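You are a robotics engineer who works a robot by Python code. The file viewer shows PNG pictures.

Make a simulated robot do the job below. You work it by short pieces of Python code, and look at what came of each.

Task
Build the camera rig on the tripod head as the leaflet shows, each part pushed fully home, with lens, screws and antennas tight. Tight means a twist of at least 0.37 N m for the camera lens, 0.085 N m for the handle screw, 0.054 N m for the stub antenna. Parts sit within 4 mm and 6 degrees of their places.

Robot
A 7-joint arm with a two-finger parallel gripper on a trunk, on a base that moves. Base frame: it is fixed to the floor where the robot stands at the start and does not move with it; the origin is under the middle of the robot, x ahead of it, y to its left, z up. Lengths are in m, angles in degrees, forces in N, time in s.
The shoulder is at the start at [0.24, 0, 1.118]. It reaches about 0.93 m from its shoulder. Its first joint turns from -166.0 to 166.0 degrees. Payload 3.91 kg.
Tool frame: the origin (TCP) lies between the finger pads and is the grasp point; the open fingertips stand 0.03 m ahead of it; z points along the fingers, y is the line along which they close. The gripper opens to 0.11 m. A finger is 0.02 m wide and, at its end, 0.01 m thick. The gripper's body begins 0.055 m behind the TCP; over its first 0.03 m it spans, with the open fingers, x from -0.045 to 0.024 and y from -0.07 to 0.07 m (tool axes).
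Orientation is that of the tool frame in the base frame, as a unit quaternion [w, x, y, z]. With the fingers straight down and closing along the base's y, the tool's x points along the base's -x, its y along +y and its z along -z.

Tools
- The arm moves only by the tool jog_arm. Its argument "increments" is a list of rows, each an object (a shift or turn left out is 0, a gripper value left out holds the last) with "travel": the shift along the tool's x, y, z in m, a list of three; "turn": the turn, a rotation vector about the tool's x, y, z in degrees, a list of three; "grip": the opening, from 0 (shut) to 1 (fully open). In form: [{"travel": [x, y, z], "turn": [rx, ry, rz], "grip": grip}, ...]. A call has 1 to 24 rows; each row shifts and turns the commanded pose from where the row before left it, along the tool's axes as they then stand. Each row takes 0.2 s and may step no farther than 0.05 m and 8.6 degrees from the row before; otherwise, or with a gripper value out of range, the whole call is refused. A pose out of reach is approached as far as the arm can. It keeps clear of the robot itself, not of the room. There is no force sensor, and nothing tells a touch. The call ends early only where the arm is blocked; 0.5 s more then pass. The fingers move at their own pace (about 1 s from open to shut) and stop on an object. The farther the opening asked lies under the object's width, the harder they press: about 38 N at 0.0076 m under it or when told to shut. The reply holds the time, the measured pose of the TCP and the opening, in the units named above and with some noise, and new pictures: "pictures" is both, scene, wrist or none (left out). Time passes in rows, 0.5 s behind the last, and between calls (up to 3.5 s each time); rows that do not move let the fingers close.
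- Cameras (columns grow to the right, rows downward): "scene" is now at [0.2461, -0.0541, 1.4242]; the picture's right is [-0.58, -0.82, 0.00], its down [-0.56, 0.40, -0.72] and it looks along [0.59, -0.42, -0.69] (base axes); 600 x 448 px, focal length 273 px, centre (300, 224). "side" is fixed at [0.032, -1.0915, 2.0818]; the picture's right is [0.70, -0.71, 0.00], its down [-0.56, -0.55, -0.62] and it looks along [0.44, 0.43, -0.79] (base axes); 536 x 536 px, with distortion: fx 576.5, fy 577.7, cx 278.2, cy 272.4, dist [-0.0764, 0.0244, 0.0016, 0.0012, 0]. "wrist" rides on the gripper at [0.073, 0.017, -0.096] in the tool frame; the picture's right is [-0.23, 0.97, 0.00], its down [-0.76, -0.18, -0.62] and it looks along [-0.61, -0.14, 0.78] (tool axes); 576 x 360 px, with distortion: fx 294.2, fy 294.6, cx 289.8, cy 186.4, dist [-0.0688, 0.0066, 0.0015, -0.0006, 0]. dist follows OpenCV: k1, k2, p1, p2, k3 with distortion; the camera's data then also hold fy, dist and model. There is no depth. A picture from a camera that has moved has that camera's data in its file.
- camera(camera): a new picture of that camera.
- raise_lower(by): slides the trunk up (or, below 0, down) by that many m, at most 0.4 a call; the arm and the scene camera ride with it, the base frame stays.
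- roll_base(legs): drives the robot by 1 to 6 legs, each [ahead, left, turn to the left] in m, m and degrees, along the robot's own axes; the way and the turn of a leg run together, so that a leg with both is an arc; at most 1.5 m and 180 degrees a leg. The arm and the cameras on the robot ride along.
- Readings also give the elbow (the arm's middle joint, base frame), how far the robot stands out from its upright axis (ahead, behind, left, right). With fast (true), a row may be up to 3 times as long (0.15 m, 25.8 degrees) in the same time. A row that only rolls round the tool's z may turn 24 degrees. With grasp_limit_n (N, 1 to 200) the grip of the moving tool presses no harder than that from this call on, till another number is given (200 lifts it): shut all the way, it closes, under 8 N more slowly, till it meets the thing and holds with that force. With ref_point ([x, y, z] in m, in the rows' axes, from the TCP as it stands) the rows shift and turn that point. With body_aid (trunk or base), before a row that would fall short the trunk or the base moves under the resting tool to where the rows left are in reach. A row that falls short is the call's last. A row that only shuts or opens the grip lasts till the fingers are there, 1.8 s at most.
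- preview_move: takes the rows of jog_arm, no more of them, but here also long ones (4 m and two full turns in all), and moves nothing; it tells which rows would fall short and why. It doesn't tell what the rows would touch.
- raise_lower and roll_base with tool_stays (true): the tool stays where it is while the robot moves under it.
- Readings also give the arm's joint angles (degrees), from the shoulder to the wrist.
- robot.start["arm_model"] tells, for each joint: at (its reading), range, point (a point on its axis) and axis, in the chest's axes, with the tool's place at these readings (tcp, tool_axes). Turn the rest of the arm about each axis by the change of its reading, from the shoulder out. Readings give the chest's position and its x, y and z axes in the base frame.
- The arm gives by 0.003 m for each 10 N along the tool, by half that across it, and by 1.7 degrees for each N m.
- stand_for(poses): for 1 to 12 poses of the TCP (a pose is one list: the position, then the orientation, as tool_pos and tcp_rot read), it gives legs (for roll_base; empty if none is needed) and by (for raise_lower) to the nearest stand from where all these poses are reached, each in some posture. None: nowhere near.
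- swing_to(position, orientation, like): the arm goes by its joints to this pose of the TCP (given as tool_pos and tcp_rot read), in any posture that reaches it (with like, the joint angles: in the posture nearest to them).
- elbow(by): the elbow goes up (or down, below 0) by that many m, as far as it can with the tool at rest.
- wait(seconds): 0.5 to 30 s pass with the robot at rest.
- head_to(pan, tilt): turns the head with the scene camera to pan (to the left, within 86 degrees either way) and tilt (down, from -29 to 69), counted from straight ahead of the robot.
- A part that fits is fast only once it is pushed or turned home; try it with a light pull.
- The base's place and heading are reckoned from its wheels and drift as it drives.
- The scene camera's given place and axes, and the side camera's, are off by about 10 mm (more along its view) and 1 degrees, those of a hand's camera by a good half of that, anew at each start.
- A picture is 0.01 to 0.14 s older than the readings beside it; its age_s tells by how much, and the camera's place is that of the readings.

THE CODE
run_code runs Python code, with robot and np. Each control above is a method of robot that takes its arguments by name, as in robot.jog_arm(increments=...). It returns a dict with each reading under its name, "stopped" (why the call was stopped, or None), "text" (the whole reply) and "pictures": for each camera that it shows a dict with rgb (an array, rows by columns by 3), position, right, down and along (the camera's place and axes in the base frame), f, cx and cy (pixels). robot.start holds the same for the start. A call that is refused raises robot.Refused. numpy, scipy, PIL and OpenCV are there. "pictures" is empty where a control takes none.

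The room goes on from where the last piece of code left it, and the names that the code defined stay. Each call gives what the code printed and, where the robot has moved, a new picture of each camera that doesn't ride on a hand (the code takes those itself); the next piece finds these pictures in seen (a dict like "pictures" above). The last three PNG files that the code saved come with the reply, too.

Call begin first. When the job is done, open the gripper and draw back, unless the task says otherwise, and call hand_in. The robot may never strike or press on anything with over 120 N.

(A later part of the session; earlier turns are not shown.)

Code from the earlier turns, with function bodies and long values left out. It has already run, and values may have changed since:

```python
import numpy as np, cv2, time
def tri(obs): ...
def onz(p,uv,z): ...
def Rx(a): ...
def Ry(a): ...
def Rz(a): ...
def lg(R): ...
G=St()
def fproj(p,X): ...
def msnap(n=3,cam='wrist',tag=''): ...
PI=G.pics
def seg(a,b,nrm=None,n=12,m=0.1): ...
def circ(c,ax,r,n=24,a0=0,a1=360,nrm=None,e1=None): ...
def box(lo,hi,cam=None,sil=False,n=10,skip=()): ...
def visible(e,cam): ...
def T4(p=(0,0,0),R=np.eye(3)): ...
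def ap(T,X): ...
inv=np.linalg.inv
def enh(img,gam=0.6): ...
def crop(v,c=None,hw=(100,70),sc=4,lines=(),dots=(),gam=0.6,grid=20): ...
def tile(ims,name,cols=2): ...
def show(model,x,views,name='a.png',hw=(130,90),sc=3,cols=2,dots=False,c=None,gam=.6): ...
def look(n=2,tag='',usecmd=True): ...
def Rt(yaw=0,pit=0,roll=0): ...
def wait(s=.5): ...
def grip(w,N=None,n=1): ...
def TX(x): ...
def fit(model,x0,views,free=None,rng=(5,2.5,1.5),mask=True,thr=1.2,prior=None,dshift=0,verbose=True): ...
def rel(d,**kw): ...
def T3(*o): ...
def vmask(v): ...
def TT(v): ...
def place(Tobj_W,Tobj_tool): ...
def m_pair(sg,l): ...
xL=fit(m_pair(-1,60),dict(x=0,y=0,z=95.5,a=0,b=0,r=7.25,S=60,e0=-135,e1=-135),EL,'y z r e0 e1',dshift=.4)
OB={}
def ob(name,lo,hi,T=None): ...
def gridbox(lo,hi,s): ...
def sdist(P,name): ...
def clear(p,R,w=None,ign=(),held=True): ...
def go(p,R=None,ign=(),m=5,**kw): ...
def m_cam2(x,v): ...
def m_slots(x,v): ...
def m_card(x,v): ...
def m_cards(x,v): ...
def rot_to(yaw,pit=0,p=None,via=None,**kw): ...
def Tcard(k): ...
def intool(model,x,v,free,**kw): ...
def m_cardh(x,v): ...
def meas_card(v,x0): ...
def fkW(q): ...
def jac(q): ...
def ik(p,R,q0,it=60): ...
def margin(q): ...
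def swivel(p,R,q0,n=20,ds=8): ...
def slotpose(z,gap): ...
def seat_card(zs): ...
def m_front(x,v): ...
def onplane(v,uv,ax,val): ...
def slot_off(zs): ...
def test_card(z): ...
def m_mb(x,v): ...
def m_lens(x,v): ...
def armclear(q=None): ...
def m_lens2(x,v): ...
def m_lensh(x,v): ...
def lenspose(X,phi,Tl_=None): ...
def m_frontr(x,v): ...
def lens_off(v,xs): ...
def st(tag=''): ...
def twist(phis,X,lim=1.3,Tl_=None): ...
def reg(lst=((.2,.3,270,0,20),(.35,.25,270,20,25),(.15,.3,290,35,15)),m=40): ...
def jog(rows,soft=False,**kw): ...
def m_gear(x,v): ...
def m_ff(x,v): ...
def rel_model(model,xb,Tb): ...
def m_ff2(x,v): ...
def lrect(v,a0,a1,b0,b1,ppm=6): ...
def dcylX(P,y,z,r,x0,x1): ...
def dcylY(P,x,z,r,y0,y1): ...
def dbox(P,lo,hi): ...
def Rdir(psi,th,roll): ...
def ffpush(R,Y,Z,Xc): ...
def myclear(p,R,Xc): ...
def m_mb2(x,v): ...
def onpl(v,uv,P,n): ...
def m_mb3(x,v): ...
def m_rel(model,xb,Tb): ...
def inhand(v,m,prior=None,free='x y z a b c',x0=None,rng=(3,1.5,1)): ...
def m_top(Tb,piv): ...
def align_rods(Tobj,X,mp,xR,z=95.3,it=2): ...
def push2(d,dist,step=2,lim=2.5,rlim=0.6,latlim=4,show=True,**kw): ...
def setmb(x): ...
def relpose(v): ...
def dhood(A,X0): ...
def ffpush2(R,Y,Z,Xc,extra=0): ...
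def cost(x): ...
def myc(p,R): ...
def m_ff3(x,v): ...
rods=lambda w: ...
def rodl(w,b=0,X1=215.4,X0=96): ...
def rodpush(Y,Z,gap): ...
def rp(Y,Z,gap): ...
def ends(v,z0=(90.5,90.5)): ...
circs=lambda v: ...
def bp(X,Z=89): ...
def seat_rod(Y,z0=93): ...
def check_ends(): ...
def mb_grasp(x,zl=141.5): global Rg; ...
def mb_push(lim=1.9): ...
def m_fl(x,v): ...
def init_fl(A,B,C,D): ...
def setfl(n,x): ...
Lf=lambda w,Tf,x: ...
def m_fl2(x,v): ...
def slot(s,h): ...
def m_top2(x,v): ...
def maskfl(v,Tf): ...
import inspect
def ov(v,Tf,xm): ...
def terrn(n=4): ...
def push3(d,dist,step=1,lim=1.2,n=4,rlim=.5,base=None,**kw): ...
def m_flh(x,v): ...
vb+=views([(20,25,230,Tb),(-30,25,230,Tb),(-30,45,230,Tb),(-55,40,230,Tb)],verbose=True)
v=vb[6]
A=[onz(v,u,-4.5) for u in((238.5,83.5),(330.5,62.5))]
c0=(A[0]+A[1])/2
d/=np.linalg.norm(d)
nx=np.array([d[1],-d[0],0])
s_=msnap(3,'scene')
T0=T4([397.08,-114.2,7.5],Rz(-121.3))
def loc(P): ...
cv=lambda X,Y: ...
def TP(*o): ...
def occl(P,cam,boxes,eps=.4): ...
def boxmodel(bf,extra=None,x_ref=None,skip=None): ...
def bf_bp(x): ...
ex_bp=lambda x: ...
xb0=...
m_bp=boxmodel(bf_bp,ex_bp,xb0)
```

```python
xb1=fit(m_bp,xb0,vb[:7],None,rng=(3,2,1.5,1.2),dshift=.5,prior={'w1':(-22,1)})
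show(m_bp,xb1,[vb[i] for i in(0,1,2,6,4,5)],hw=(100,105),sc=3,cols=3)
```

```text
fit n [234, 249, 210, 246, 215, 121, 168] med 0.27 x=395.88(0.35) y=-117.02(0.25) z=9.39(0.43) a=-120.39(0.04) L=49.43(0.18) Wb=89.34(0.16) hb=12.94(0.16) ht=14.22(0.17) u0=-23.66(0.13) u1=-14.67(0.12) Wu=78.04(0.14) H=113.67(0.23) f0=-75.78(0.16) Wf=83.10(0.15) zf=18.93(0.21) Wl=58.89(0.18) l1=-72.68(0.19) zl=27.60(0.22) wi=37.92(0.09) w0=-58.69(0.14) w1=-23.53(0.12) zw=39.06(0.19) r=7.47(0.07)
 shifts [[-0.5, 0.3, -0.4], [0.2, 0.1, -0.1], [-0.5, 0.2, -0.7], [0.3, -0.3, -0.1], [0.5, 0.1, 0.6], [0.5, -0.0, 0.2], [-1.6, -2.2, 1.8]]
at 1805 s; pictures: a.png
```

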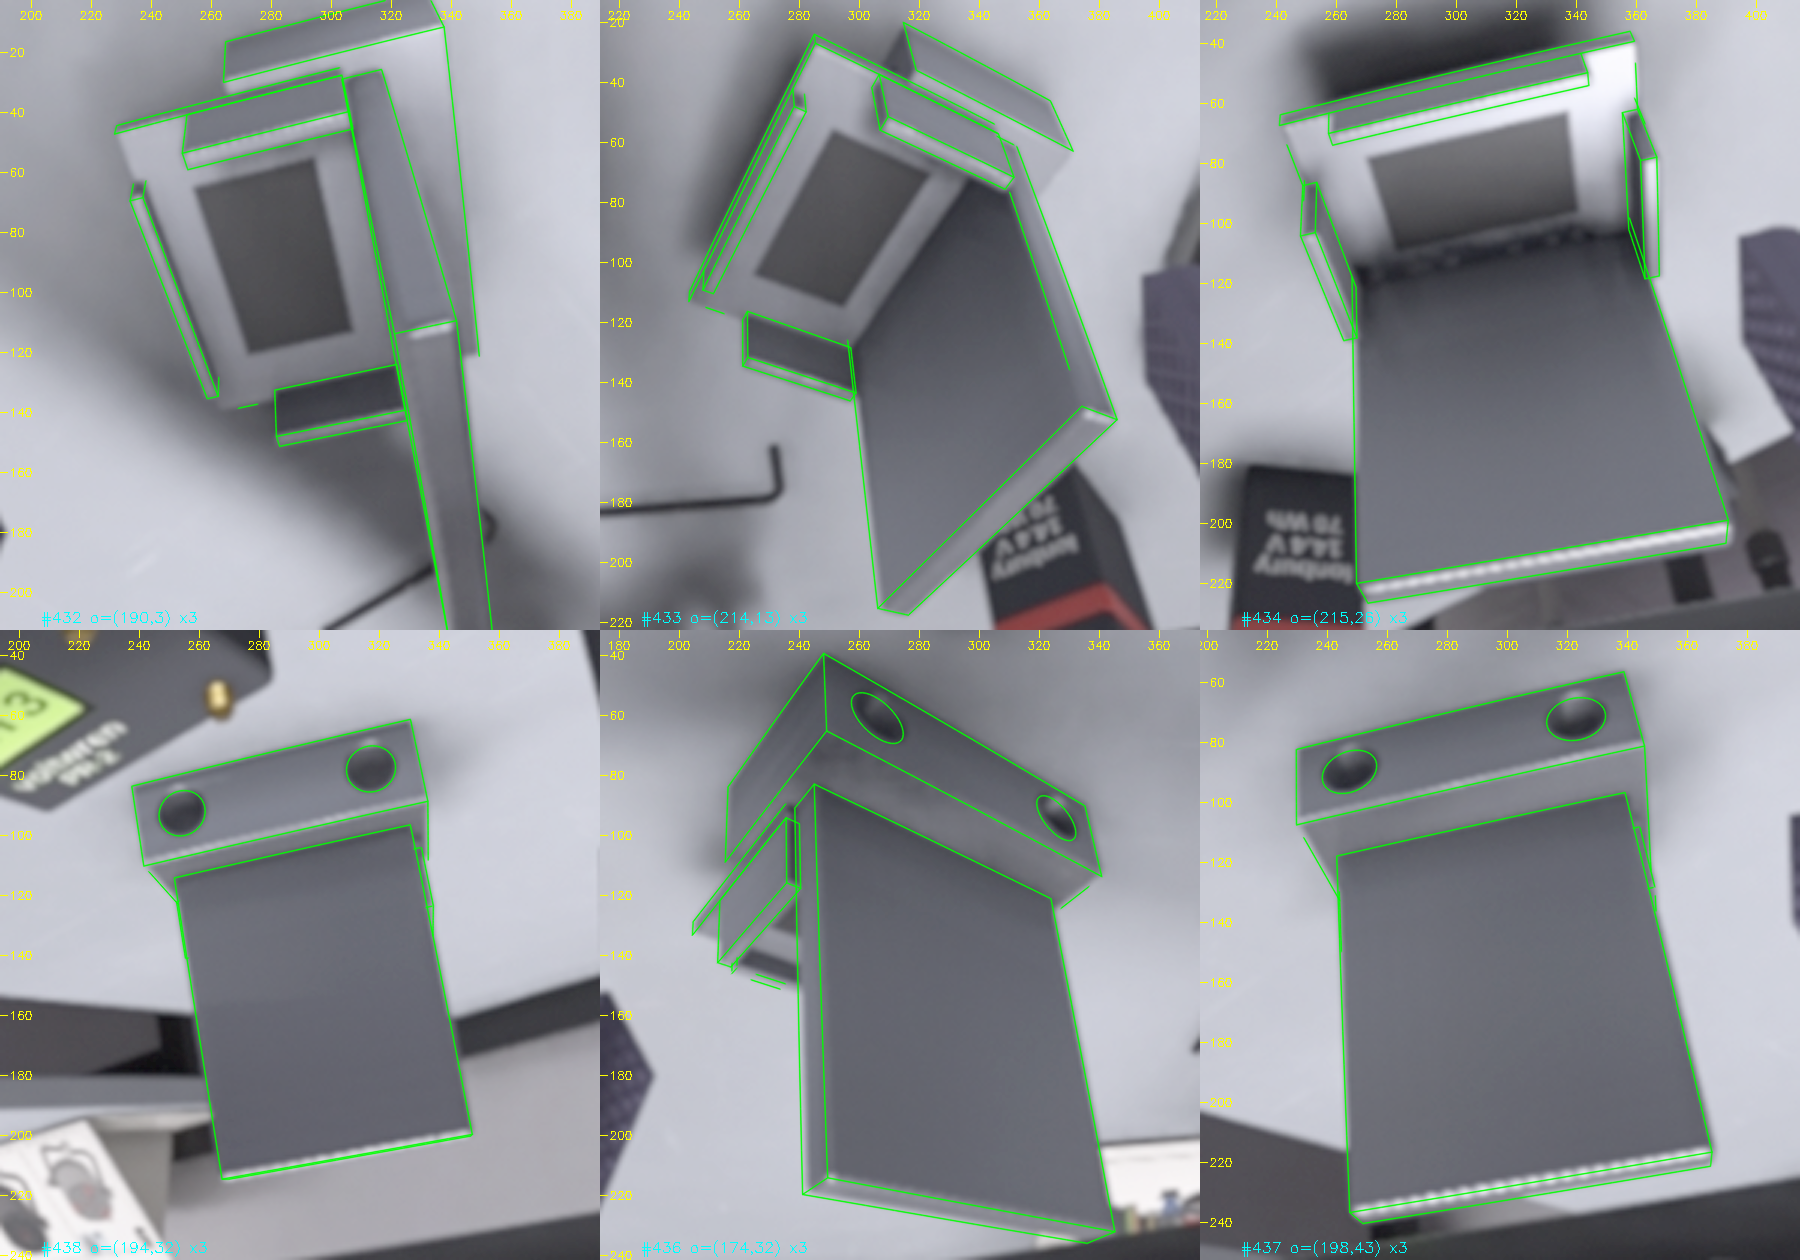

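```python
a=lrect(PI[14],.5,.76,.68,1.0,8);b=lrect(PI[15],.74,1.0,.68,1.0,8)
tile([enh(a,.7),enh(b,.7)],'a.png')
a=lrect(PI[12],.0,.26,.68,1.0,8);b=lrect(PI[13],.25,.51,.68,1.0,8)
tile([enh(a,.7),enh(b,.7)],'w.png')
```

```text
at 1805 s; pictures: a.png, w.png
```

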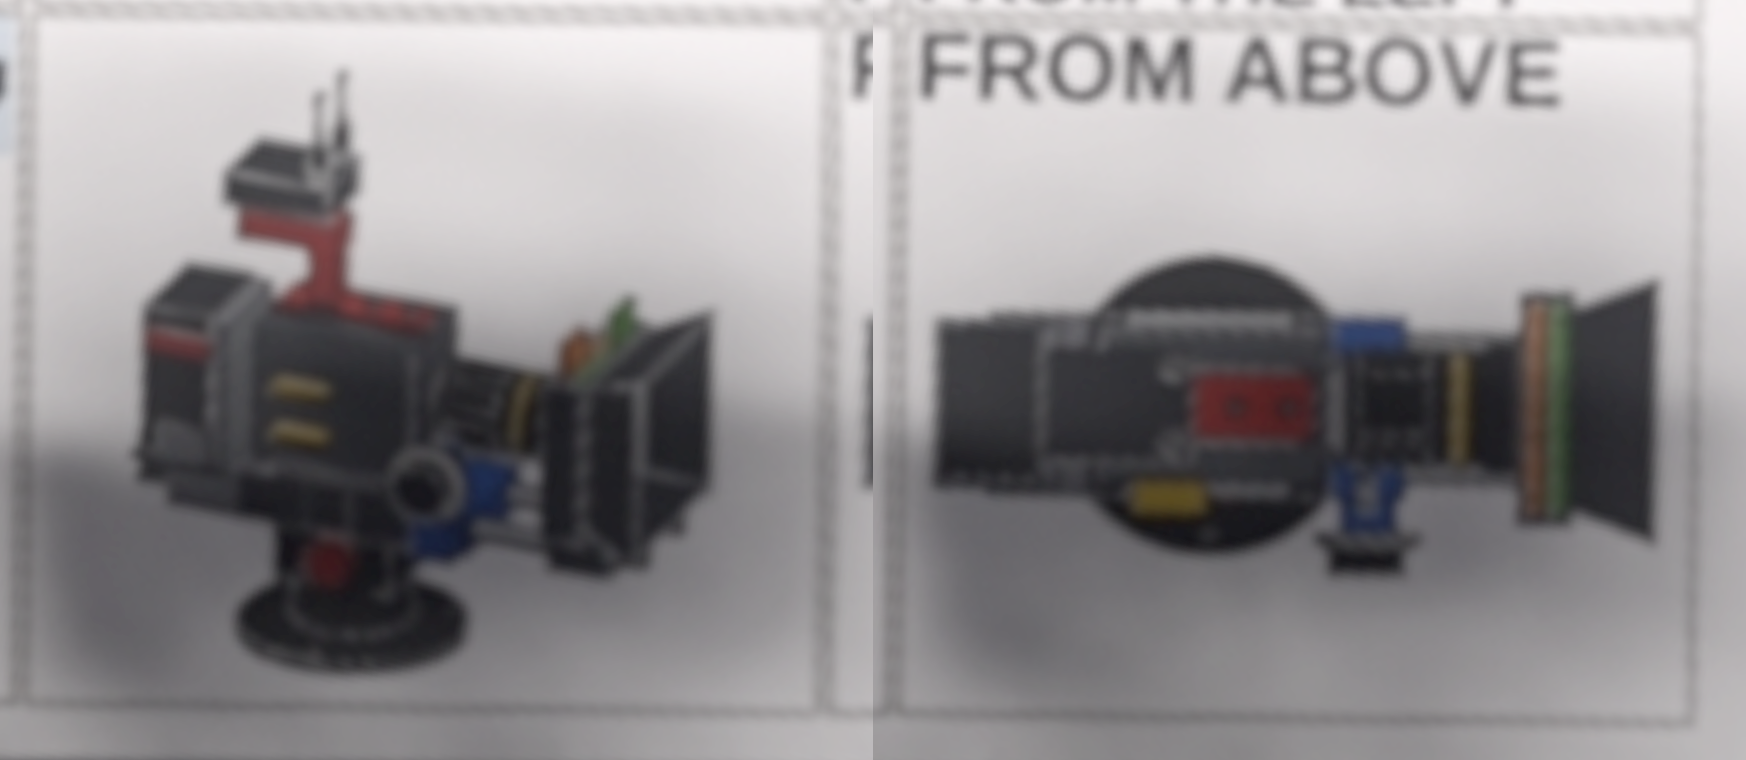

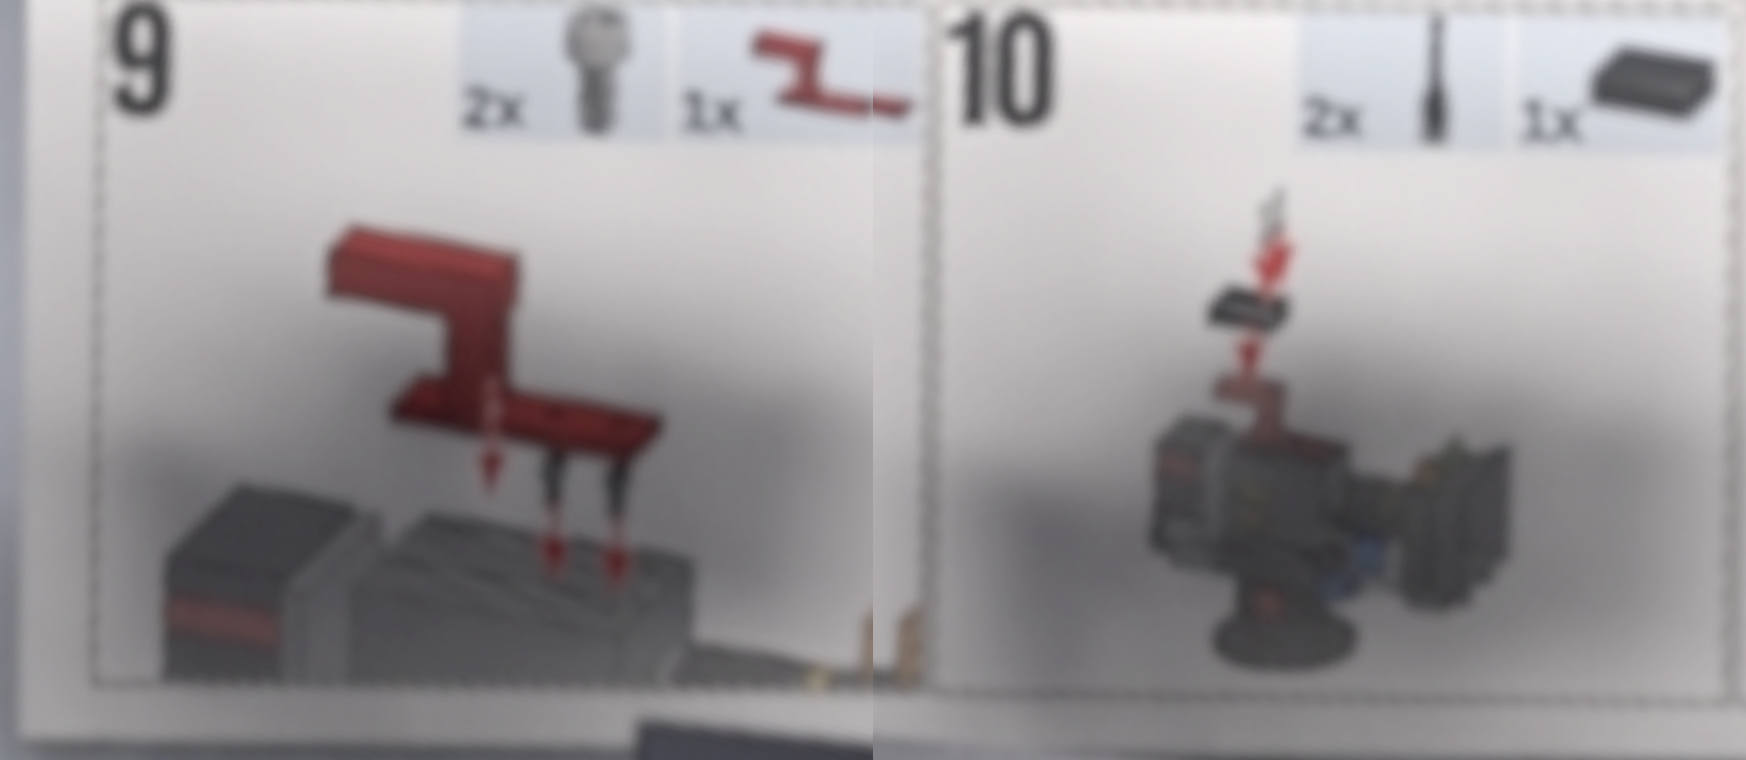

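```python
def setbox(name,bf,x):
    for k in [k for k in OB if k.startswith(name+'_')]: OB.pop(k)
    for i,(lo,hi,_,_) in enumerate(bf(x)): ob('%s_%d'%(name,i),lo,hi,TX(x))
def heldpts(bf,x,Tt,s=8): return ap(Tt,np.vstack([gridbox(lo,hi,s) for lo,hi,_,_ in bf(x)]))
OB.pop('bplate');OB.pop('bpup');setbox('bp',bf_bp,xb1);m_bp.ref=xb1
Tb=TX(xb1);Rg=Rt(xb1['a']+90);pg=ap(Tb,[-19.2,0,74])-Rg[:,1]*.4
print(clear(pg,Rg,100))
grip(100);go(pg+[0,0,100],Rg);wait();v1=look(3)
go(pg+[0,0,45],Rg,step=15);wait();st();v2=look(3)
xb2=fit(m_bp,xb1,[v1,v2],'x y z a',rng=(3,2,1.5),dshift=.5,prior={'z':(9.2,.4)})
show(m_bp,xb2,[v1,v2],hw=(150,120),sc=3)
```

```text
[(np.float64(9.4), 'fing', 'bp_5'), (np.float64(10.1), 'fing', 'bp_4'), (np.float64(10.6), 'fing', 'bp_1')]
 t 1809.7 p [ 405.5 -100.2  130.5] err [-0.4  0.4  2. ] [ 0.1 -0.   0.1] w 100.6 q [ -5.  94. 105.  93.  87.  75. 123.] elb [  61. -154.  427.] (97, 'fore', 'mbh')
fit n [178, 133] med 0.38 x=395.58(0.44) y=-117.05(0.43) z=9.33(0.35) a=-120.08(0.09)
 shifts [[-0.2, 0.2, 0.2], [0.2, -0.2, -0.6]]
at 1810 s; pictures: scene, side, a.png
```

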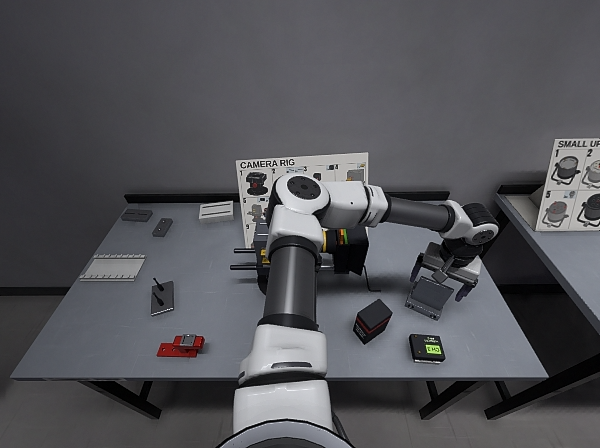

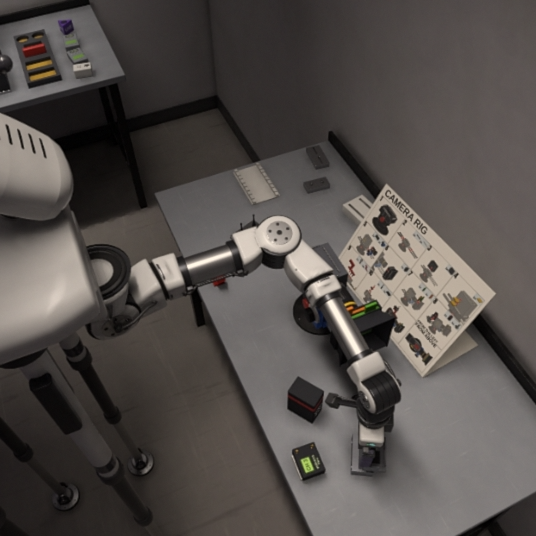

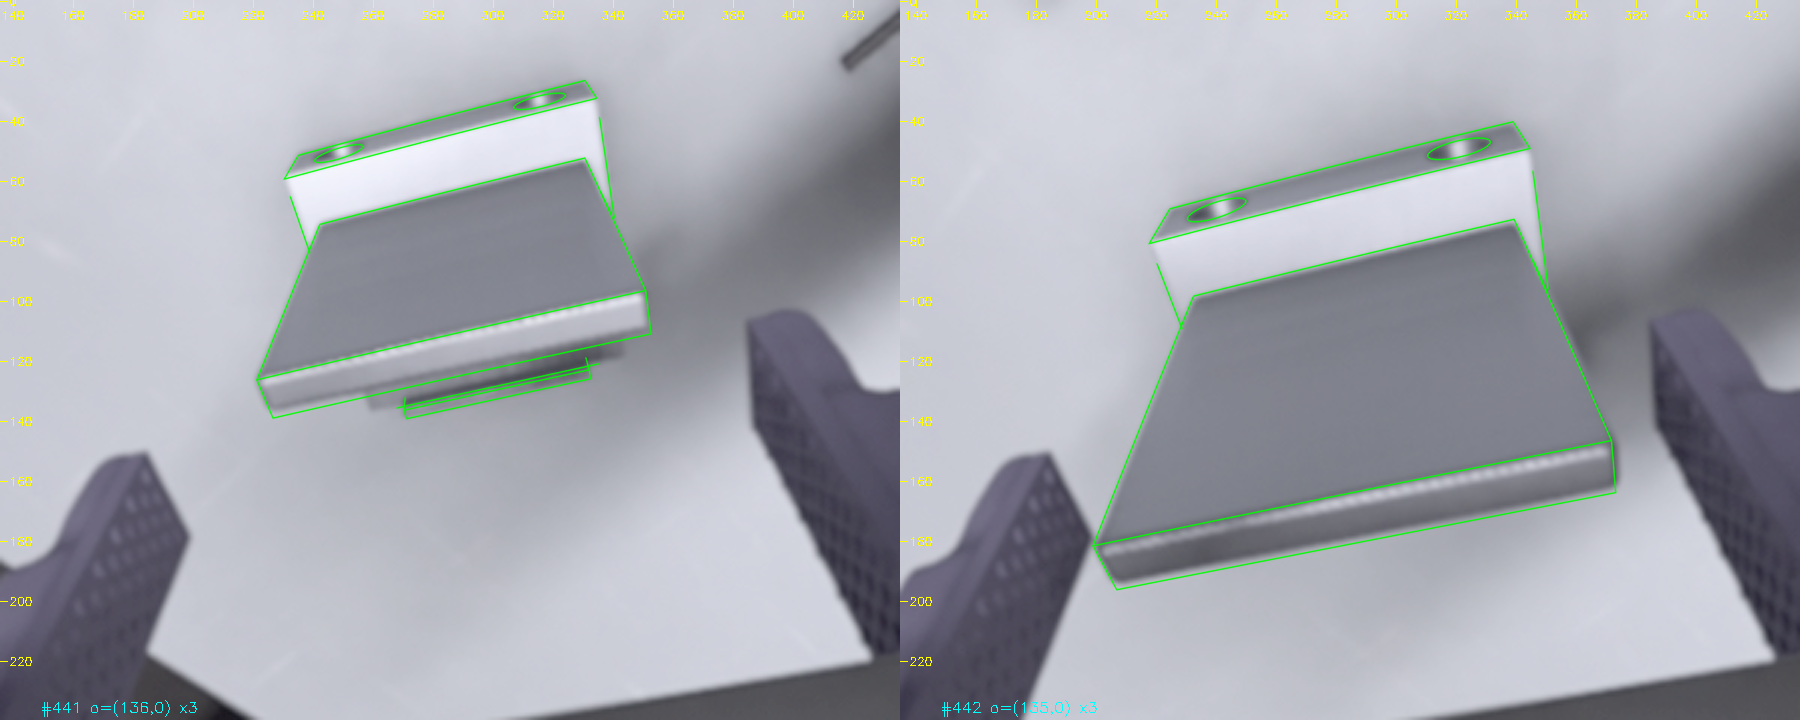

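```python
xb2['u0']=-23.0;m_bp.ref=xb2;setbox('bp',bf_bp,xb2)
Tb=TX(xb2);Rg=Rt(-30.25);pg=ap(Tb,[-18.9,0,74])-Rg[:,1]*.4
go(pg,Rg,step=10,m=3);wait();st();v1=look(3)
grip(60,N=12,n=5);wait();grip(0,N=45,n=3);wait();st();v2=look(3)
xa=fit(m_bp,xb2,[v1],'x y a',rng=(2,1.5));xb=fit(m_bp,xa,[v2],'x y a',rng=(2,1.5))
show(m_bp,xb,[v1,v2],hw=(150,130),sc=3)
```

```text
t 1811.6 p [ 405.  -100.4   84.3] err [-0.4  0.5  0.9] [ 0.1 -0.  -0. ] w 100.6 q [ -4.  90. 108.  91.  90.  72. 123.] elb [  67. -154.  402.] (66, 'fore', 'mbh')
 t 1816.6 p [ 405.  -100.4   84.4] err [-0.4  0.4  1. ] [-0.  -0.1 -0. ] w 79.9 q [ -4.  90. 108.  91.  90.  72. 123.] elb [  67. -154.  402.] (66, 'fore', 'mbh')
fit n [102] med 0.32 x=395.25(0.08) y=-117.51(0.06) a=-120.35(0.11)
fit n [85] med 0.27 x=395.35(0.08) y=-117.59(0.06) a=-120.35(0.12)
at 1817 s; pictures: scene, side, a.png
```

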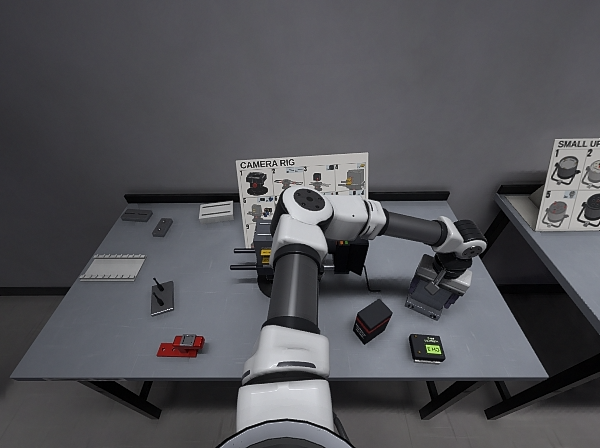

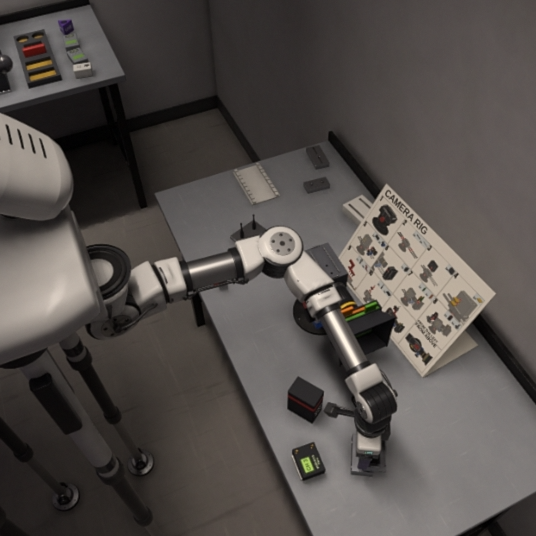

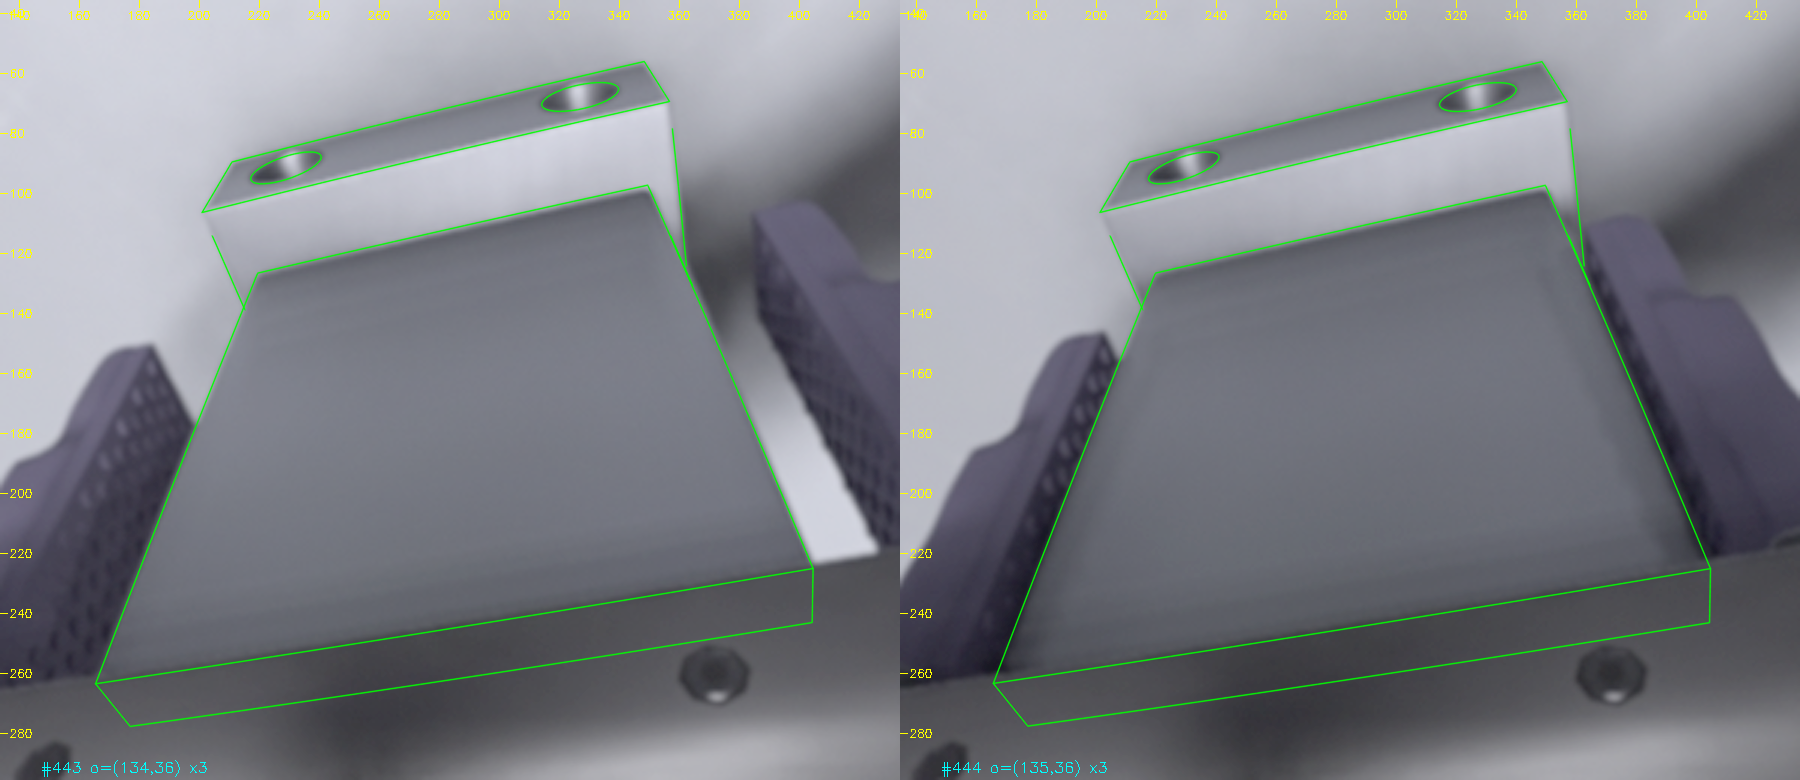

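```python
Tbp0=inv(TT(v2))@TX(xb);print(Tbp0.round(3));vgrab=v2
for k in [k for k in OB if k.startswith('bp_')]: OB.pop(k)
rel([0,0,30],step=8);G.held=heldpts(bf_bp,xb,Tbp0);rel([0,0,160],step=20);wait(1);st();v=look(3)
m_bph=boxmodel(bf_bp,ex_bp,dict(xb,x=0,y=0,z=0,a=0,b=0,c=0));m_bph.T=lambda x,v:TT(v)@Tbp0@TX(x)
xh0=dict(m_bph.ref)
pr={'x':(0,.5),'y':(0,.5),'z':(0,.3)}
xha=fit(m_bph,xh0,[dict(vgrab)],'x y z a b c',rng=(2,1.5),prior=pr)
xhb=fit(m_bph,xh0,[v],'x y z a b c',rng=(2,1.5),prior=pr)
show(m_bph,xha,[vgrab,v],hw=(150,130),sc=3)
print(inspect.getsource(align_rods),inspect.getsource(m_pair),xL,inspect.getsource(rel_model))
```

```text
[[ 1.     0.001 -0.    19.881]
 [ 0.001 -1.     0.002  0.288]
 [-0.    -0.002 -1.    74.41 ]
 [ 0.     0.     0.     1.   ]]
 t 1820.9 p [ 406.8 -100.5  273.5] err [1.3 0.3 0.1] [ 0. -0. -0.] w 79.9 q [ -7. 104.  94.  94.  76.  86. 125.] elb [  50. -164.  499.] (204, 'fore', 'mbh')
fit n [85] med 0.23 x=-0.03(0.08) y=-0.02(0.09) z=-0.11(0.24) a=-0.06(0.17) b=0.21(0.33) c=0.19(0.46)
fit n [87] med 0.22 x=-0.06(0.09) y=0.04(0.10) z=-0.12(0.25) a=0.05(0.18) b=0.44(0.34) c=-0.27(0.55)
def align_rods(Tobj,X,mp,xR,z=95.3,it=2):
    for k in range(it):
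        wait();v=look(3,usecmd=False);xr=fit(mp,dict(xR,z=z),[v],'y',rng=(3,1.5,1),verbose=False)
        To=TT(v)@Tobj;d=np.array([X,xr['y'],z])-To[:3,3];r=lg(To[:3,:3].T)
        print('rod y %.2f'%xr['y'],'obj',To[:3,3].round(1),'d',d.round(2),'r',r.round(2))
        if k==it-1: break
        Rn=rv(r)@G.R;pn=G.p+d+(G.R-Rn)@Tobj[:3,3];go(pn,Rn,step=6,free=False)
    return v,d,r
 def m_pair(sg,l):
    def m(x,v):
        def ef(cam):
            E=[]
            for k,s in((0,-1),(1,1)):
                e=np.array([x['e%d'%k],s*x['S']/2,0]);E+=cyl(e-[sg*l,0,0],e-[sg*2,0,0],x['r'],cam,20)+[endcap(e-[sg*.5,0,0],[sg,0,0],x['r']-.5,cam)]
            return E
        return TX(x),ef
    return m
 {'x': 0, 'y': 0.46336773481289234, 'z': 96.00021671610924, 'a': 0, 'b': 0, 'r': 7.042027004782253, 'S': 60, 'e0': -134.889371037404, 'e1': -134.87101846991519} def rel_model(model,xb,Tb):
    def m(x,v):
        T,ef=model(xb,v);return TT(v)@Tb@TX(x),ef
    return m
at 1821 s; pictures: scene, side, a.png
```

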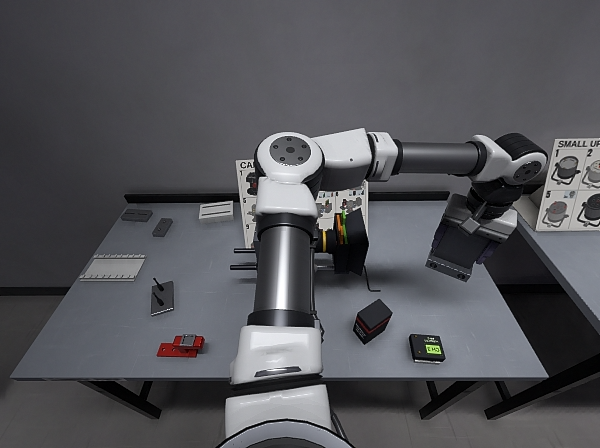

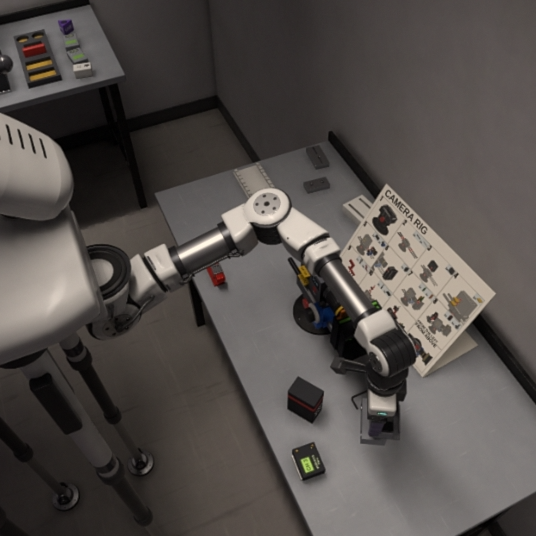

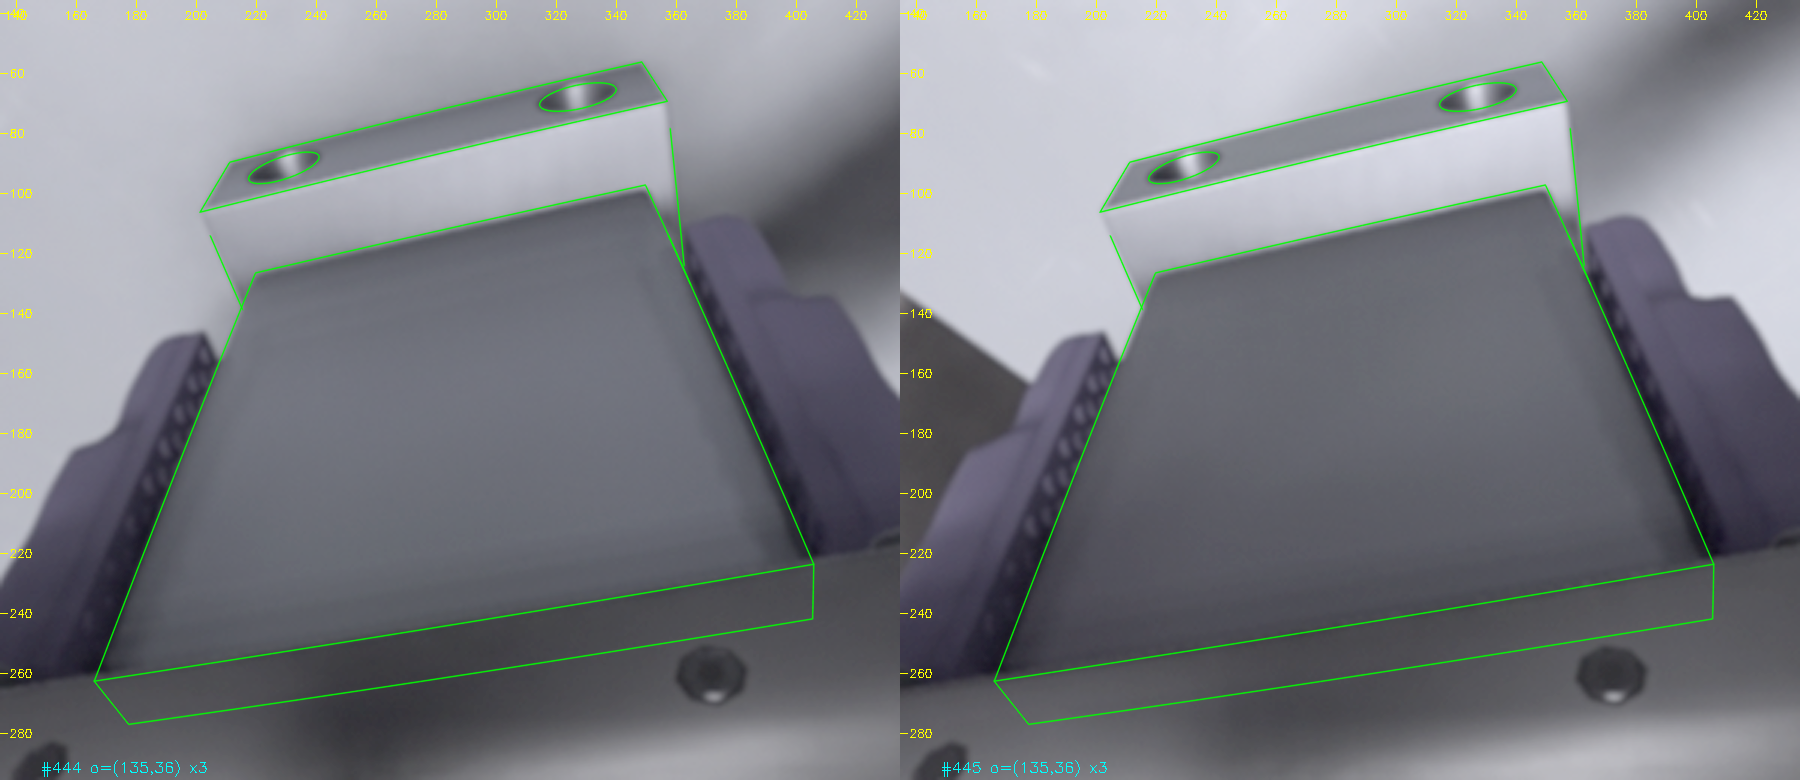

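```python
Tbp=Tbp0.copy()
go([300,-150,330],Rt(0));go([60,-150,350],Rt(45));go([-200,-100,330],Rt(80));st()
def maskheld(v,bf,x,Tt,dil=7):
    m=vmask(v).copy()
    for lo,hi,_,_ in bf(x):
        P=ap(TT(v)@Tt,gridbox(lo,hi,8));ok=((P-v['position'])@v['along'])>0.55*np.linalg.norm(P-v['position'],axis=1)
        if ok.sum()<3: continue
        mm=np.zeros_like(m);cv2.fillConvexPoly(mm,cv2.convexHull(fproj(v,P[ok]).astype(np.int32)),255);m[cv2.dilate(mm,np.ones((dil,dil),np.uint8))>0]=0
    v['mask']=m
mpL=m_pair(-1,45);vs=[]
for X,Y,Z,yaw,pit in((-175,0,150,90,0),(-160,0,120,90,-12),(-165,-30,125,60,0),(-165,25,125,120,0),(-150,0,95.5,90,0)):
    p,R=place(T4([X,Y,Z],Rz(yaw-90)@Ry(pit)),Tbp);go(p,R,step=15);wait(1);st();v=look(3);maskheld(v,bf_bp,xb,Tbp);vs.append(v)
xL2=fit(mpL,xL,vs,'y z a e0 e1',rng=(3,2,1.2),dshift=.5)
show(mpL,xL2,vs,hw=(100,70),sc=3,cols=3)
```

```text
t 1827.1 p [-199.8 -100.5  328.7] err [ 0.2 -0.4 -1.1] [ 0.2  0.1 -0. ] w 79.9 q [-85. 105.  84. 103.  74.  93.  81.] elb [-284. -452.  509.] (295, 'fore', 'body')
 t 1830.6 p [-193.8    1.2  225.8] err [0.9 0.6 1.2] [ 0.3  0.  -0.2] w 79.9 q [-69.  97.  95.  86.  83.  85.  74.] elb [-262. -355.  454.] (194, 'fore', 'body')
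 t 1832.7 p [-194.9    1.8  189.8] err [-0.   1.2  1. ] [ 0.2  0.  -0.2] w 79.9 q [-70.  90.  94.  80.  77.  84.  81.] elb [-267. -360.  413.] (190, 'fore', 'body')
 t 1835.4 p [-182.3  -18.8  199.9] err [-0.3  0.8  0.4] [-0.1  0.  -0. ] w 79.9 q [-72.  95.  96.  92.  86.  84. 100.] elb [-270. -369.  439.] (167, 'fore', 'body')
 t 1839.2 p [-181.5   16.2  200.3] err [0.9 0.7 0.8] [ 0.2 -0.1 -0.1] w 79.9 q [-66.  96.  97.  84.  84.  83.  43.] elb [-254. -337.  444.] (167, 'fore', 'body')
 t 1841.5 p [-170.6   -1.1  171.3] err [-0.7 -1.4  1.3] [ 0.2 -0.2 -0.1] w 79.9 q [-68.  93.  99.  88.  86.  81.  70.] elb [-260. -348.  428.] (137, 'fore', 'body')
fit n [9, 47, 73, 42, 61] med 0.11 y=0.12(0.51) z=95.23(0.36) a=-0.12(0.19) e0=-134.68(0.35) e1=-134.76(0.34)
 shifts [[0.5, 0.1, -0.0], [-0.1, -0.4, -0.0], [0.5, 0.0, 0.3], [-0.6, -0.2, -0.0], [-0.2, 0.5, -0.1]]
at 1842 s; pictures: scene, side, a.png
```

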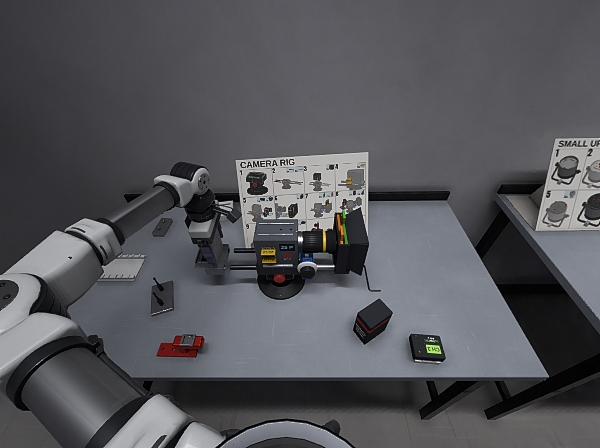

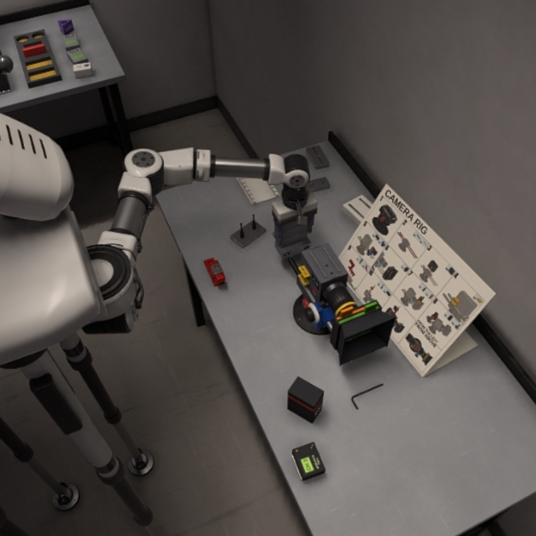

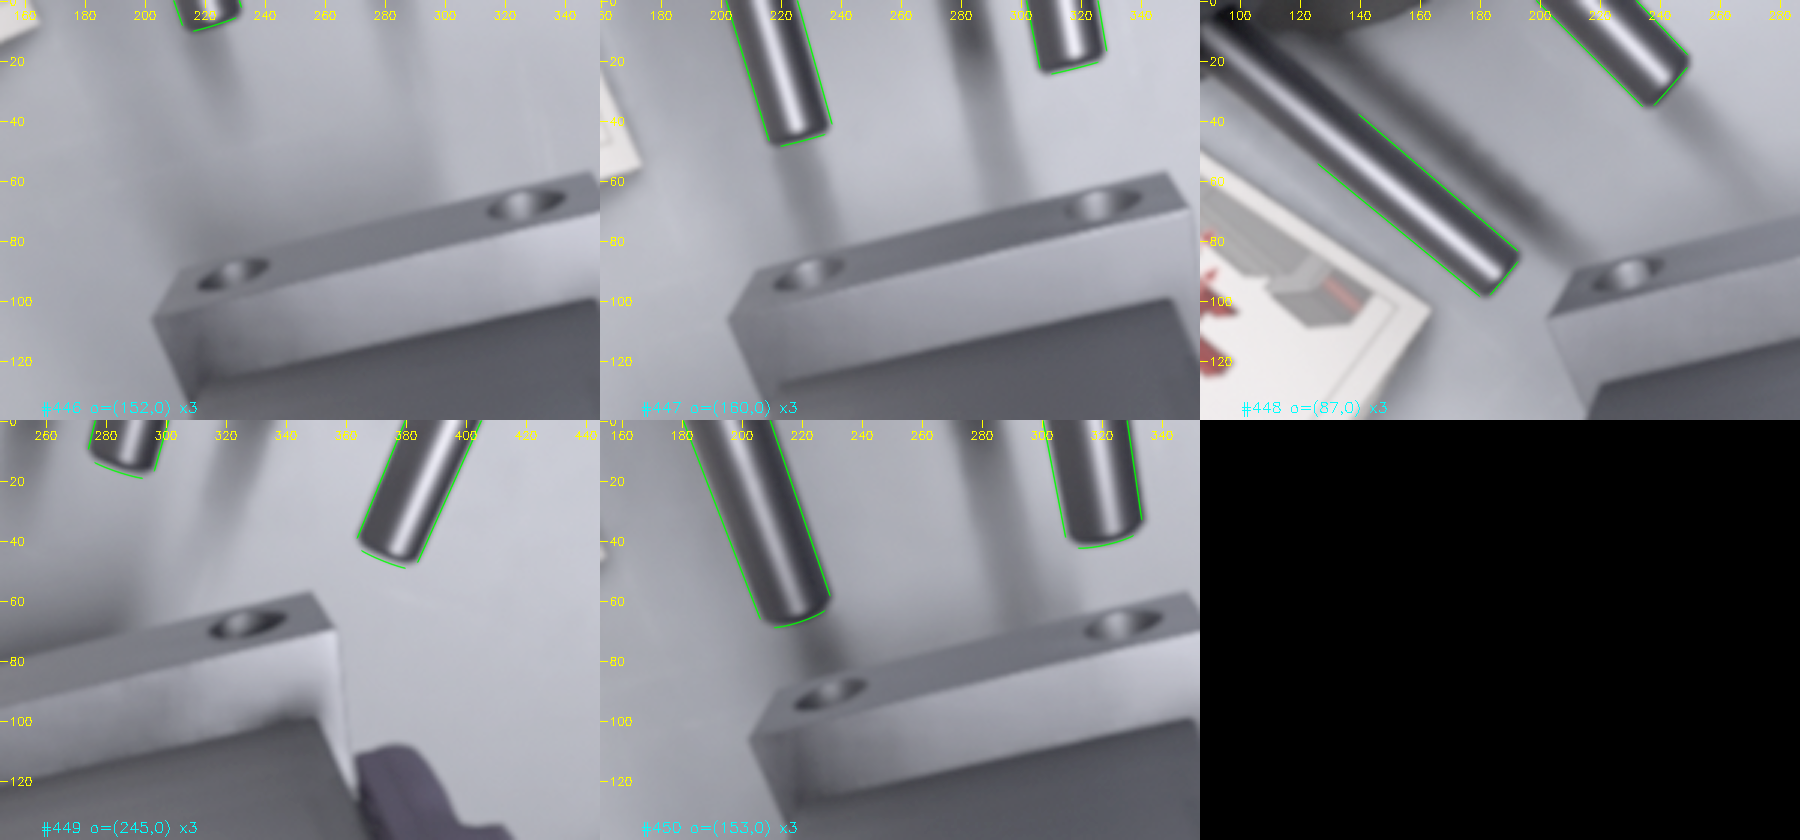

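```python
IGB='held:rodLf held:rodLn'
G.ign=tuple(IGB.split())
def relrods(n=4):
    wait();v=look(n,usecmd=False);maskheld(v,bf_bp,xb,Tbp,5)
    xr=fit(mpL,xL2,[v],'y z a e0 e1',rng=(3,1.5,1),verbose=False)
    xr2=fit(mpL,xL2,[v],'y e0 e1',rng=(3,1.5,1),verbose=False)
    To=TT(v)@Tbp
    print('rods y %.2f z %.2f a %.2f e %.1f | y(zfix) %.2f'%(xr['y'],xr['z'],xr['a'],xr['e0'],xr2['y']),'obj',To[:3,3].round(2),'rot',lg(To[:3,:3]).round(2),'cmdobj',(G.p+G.R@Tbp[:3,3]).round(2))
    return v,xr,To
p,R=place(T4([-142,0.3,94.6],np.eye(3)),Tbp);go(p,R,step=4);v,xr,To=relrods()
p,R=place(T4([-138,0.3,94.6],np.eye(3)),Tbp);go(p,R,step=4);v,xr,To=relrods()
tile([crop(v,(275,70),(90,50),10)],'a.png')
```

```text
rods y 0.10 z 95.54 a -0.22 e -134.3 | y(zfix) 0.35 obj [-141.47    0.56   95.37] rot [ 0.18 -0.23 -0.03] cmdobj [-142.     0.3   94.6]
rods y 1.64 z 97.70 a 0.20 e -122.9 | y(zfix) 0.87 obj [-137.46    1.12   94.61] rot [ 0.2  -0.24  0.02] cmdobj [-138.     0.3   94.6]
at 1844 s; pictures: scene, side, a.png
```

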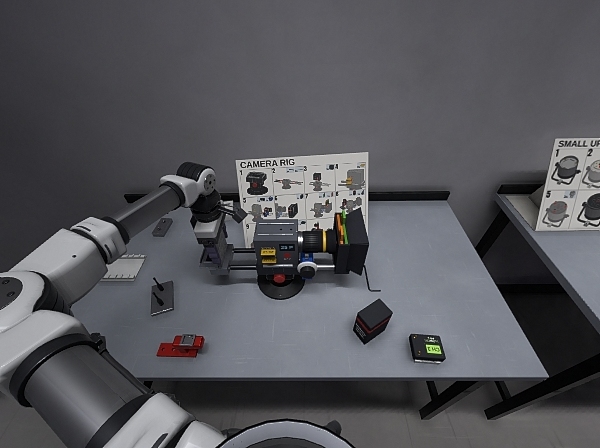

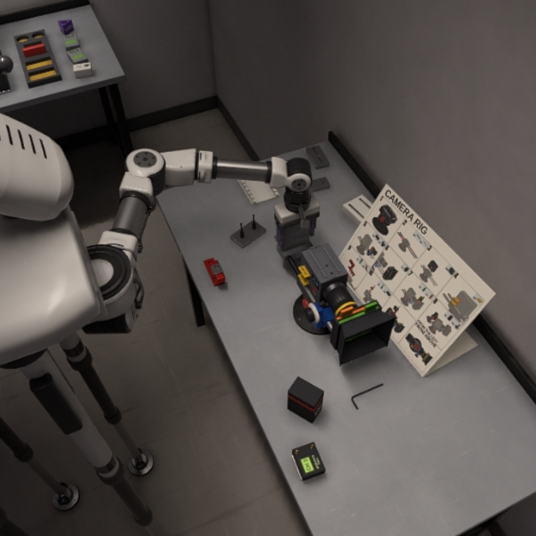

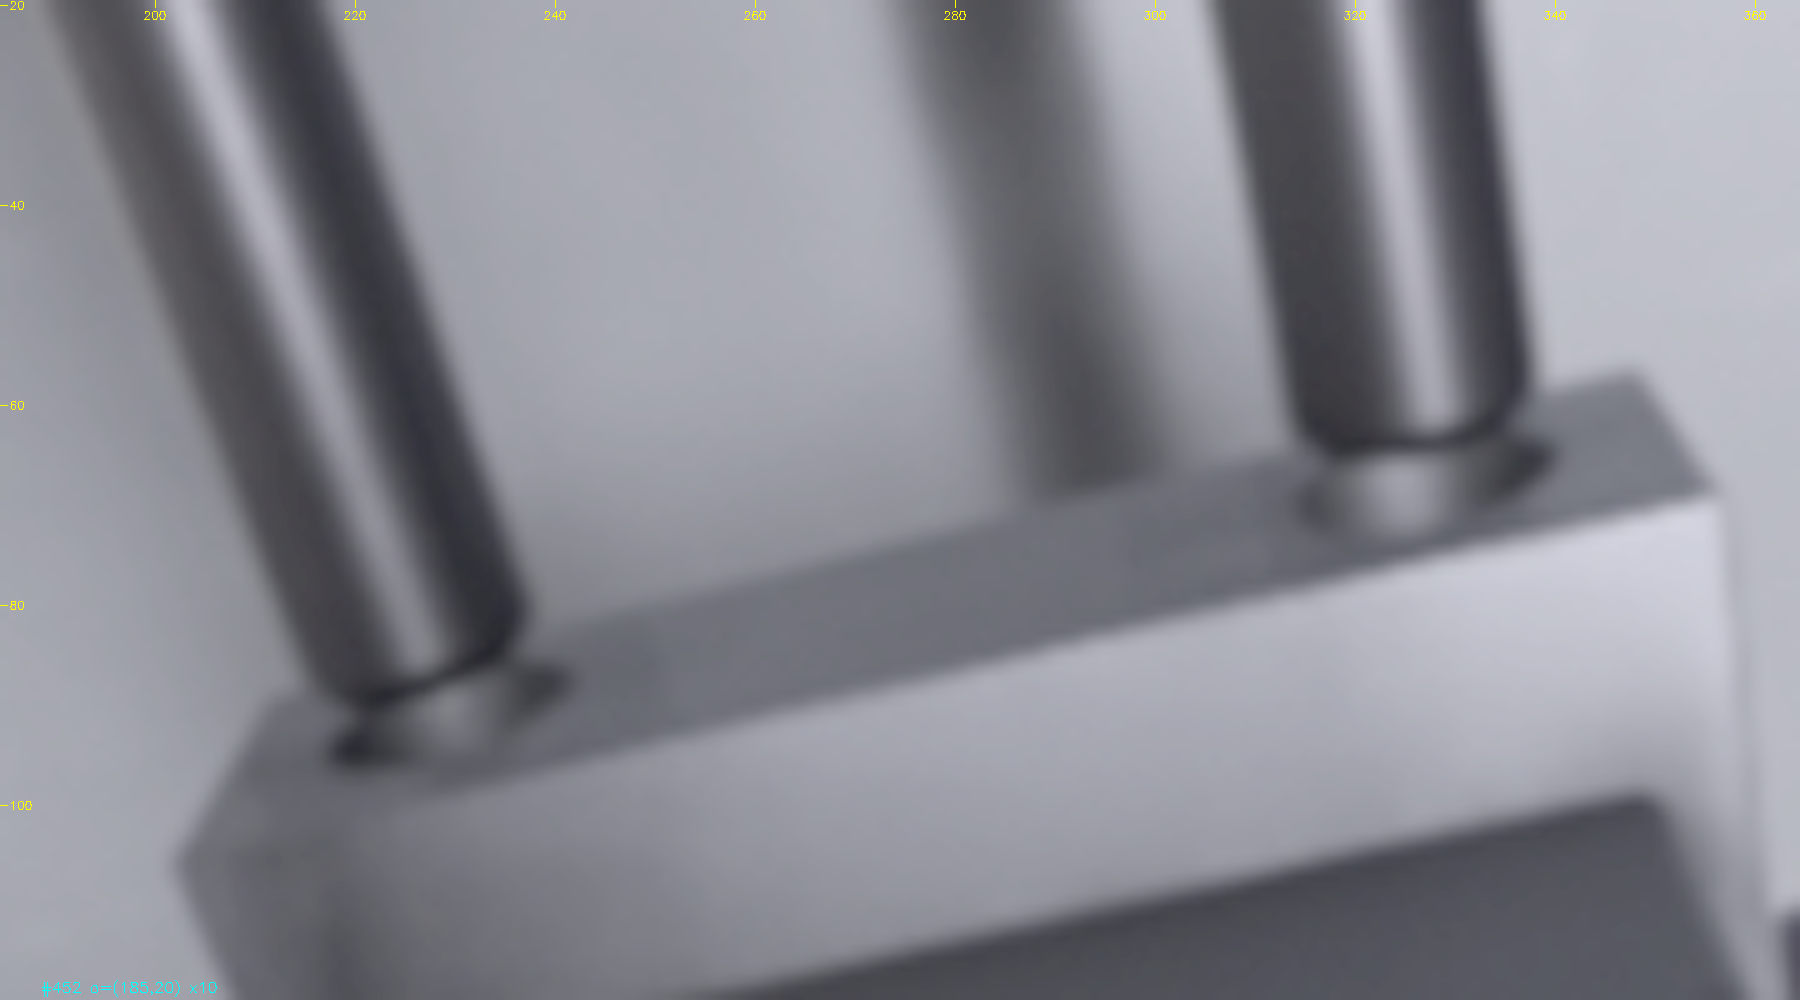

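```python
p,R=place(T4([-138,0.1,94.7],Rx(-.2)),Tbp);go(p,R,step=4)
ok=push2([1,0,0],12,step=1,lim=1.8,rlim=.35);print(ok)
v=look(3,usecmd=False);tile([crop(v,(275,70),(90,50),10)],'a.png')
```

```text
s 1.0 at [-157.2    0.4  169.5] lag 0.3 lat [ 0.  -0.3  0.4] drot [ 0.  -0.1 -0. ] w 79.9
s 2.0 at [-155.5    0.9  169.7] lag -0.4 lat [0.  0.1 0.6] drot [ 0.  -0.1 -0. ] w 79.9
s 3.0 at [-155.3    1.1  169.9] lag 0.5 lat [0.  0.3 0.8] drot [ 0.  0. -0.] w 79.9
s 4.0 at [-155.3    1.1  170. ] lag 1.5 lat [0.  0.3 0.9] drot [-0.  0. -0.] w 79.9
s 5.0 at [-154.     0.4  169.5] lag 1.1 lat [ 0.  -0.4  0.4] drot [-0.  0.  0.] w 79.9
s 6.0 at [-152.5    0.9  169.7] lag 0.7 lat [0.  0.2 0.6] drot [-0.3 -0.  -0. ] w 79.9
s 7.0 at [-151.3    0.3  170.9] lag 0.4 lat [ 0.  -0.5  1.8] drot [-0.4 -0.   0.1] w 79.9
False
at 1848 s; pictures: scene, side, a.png
```

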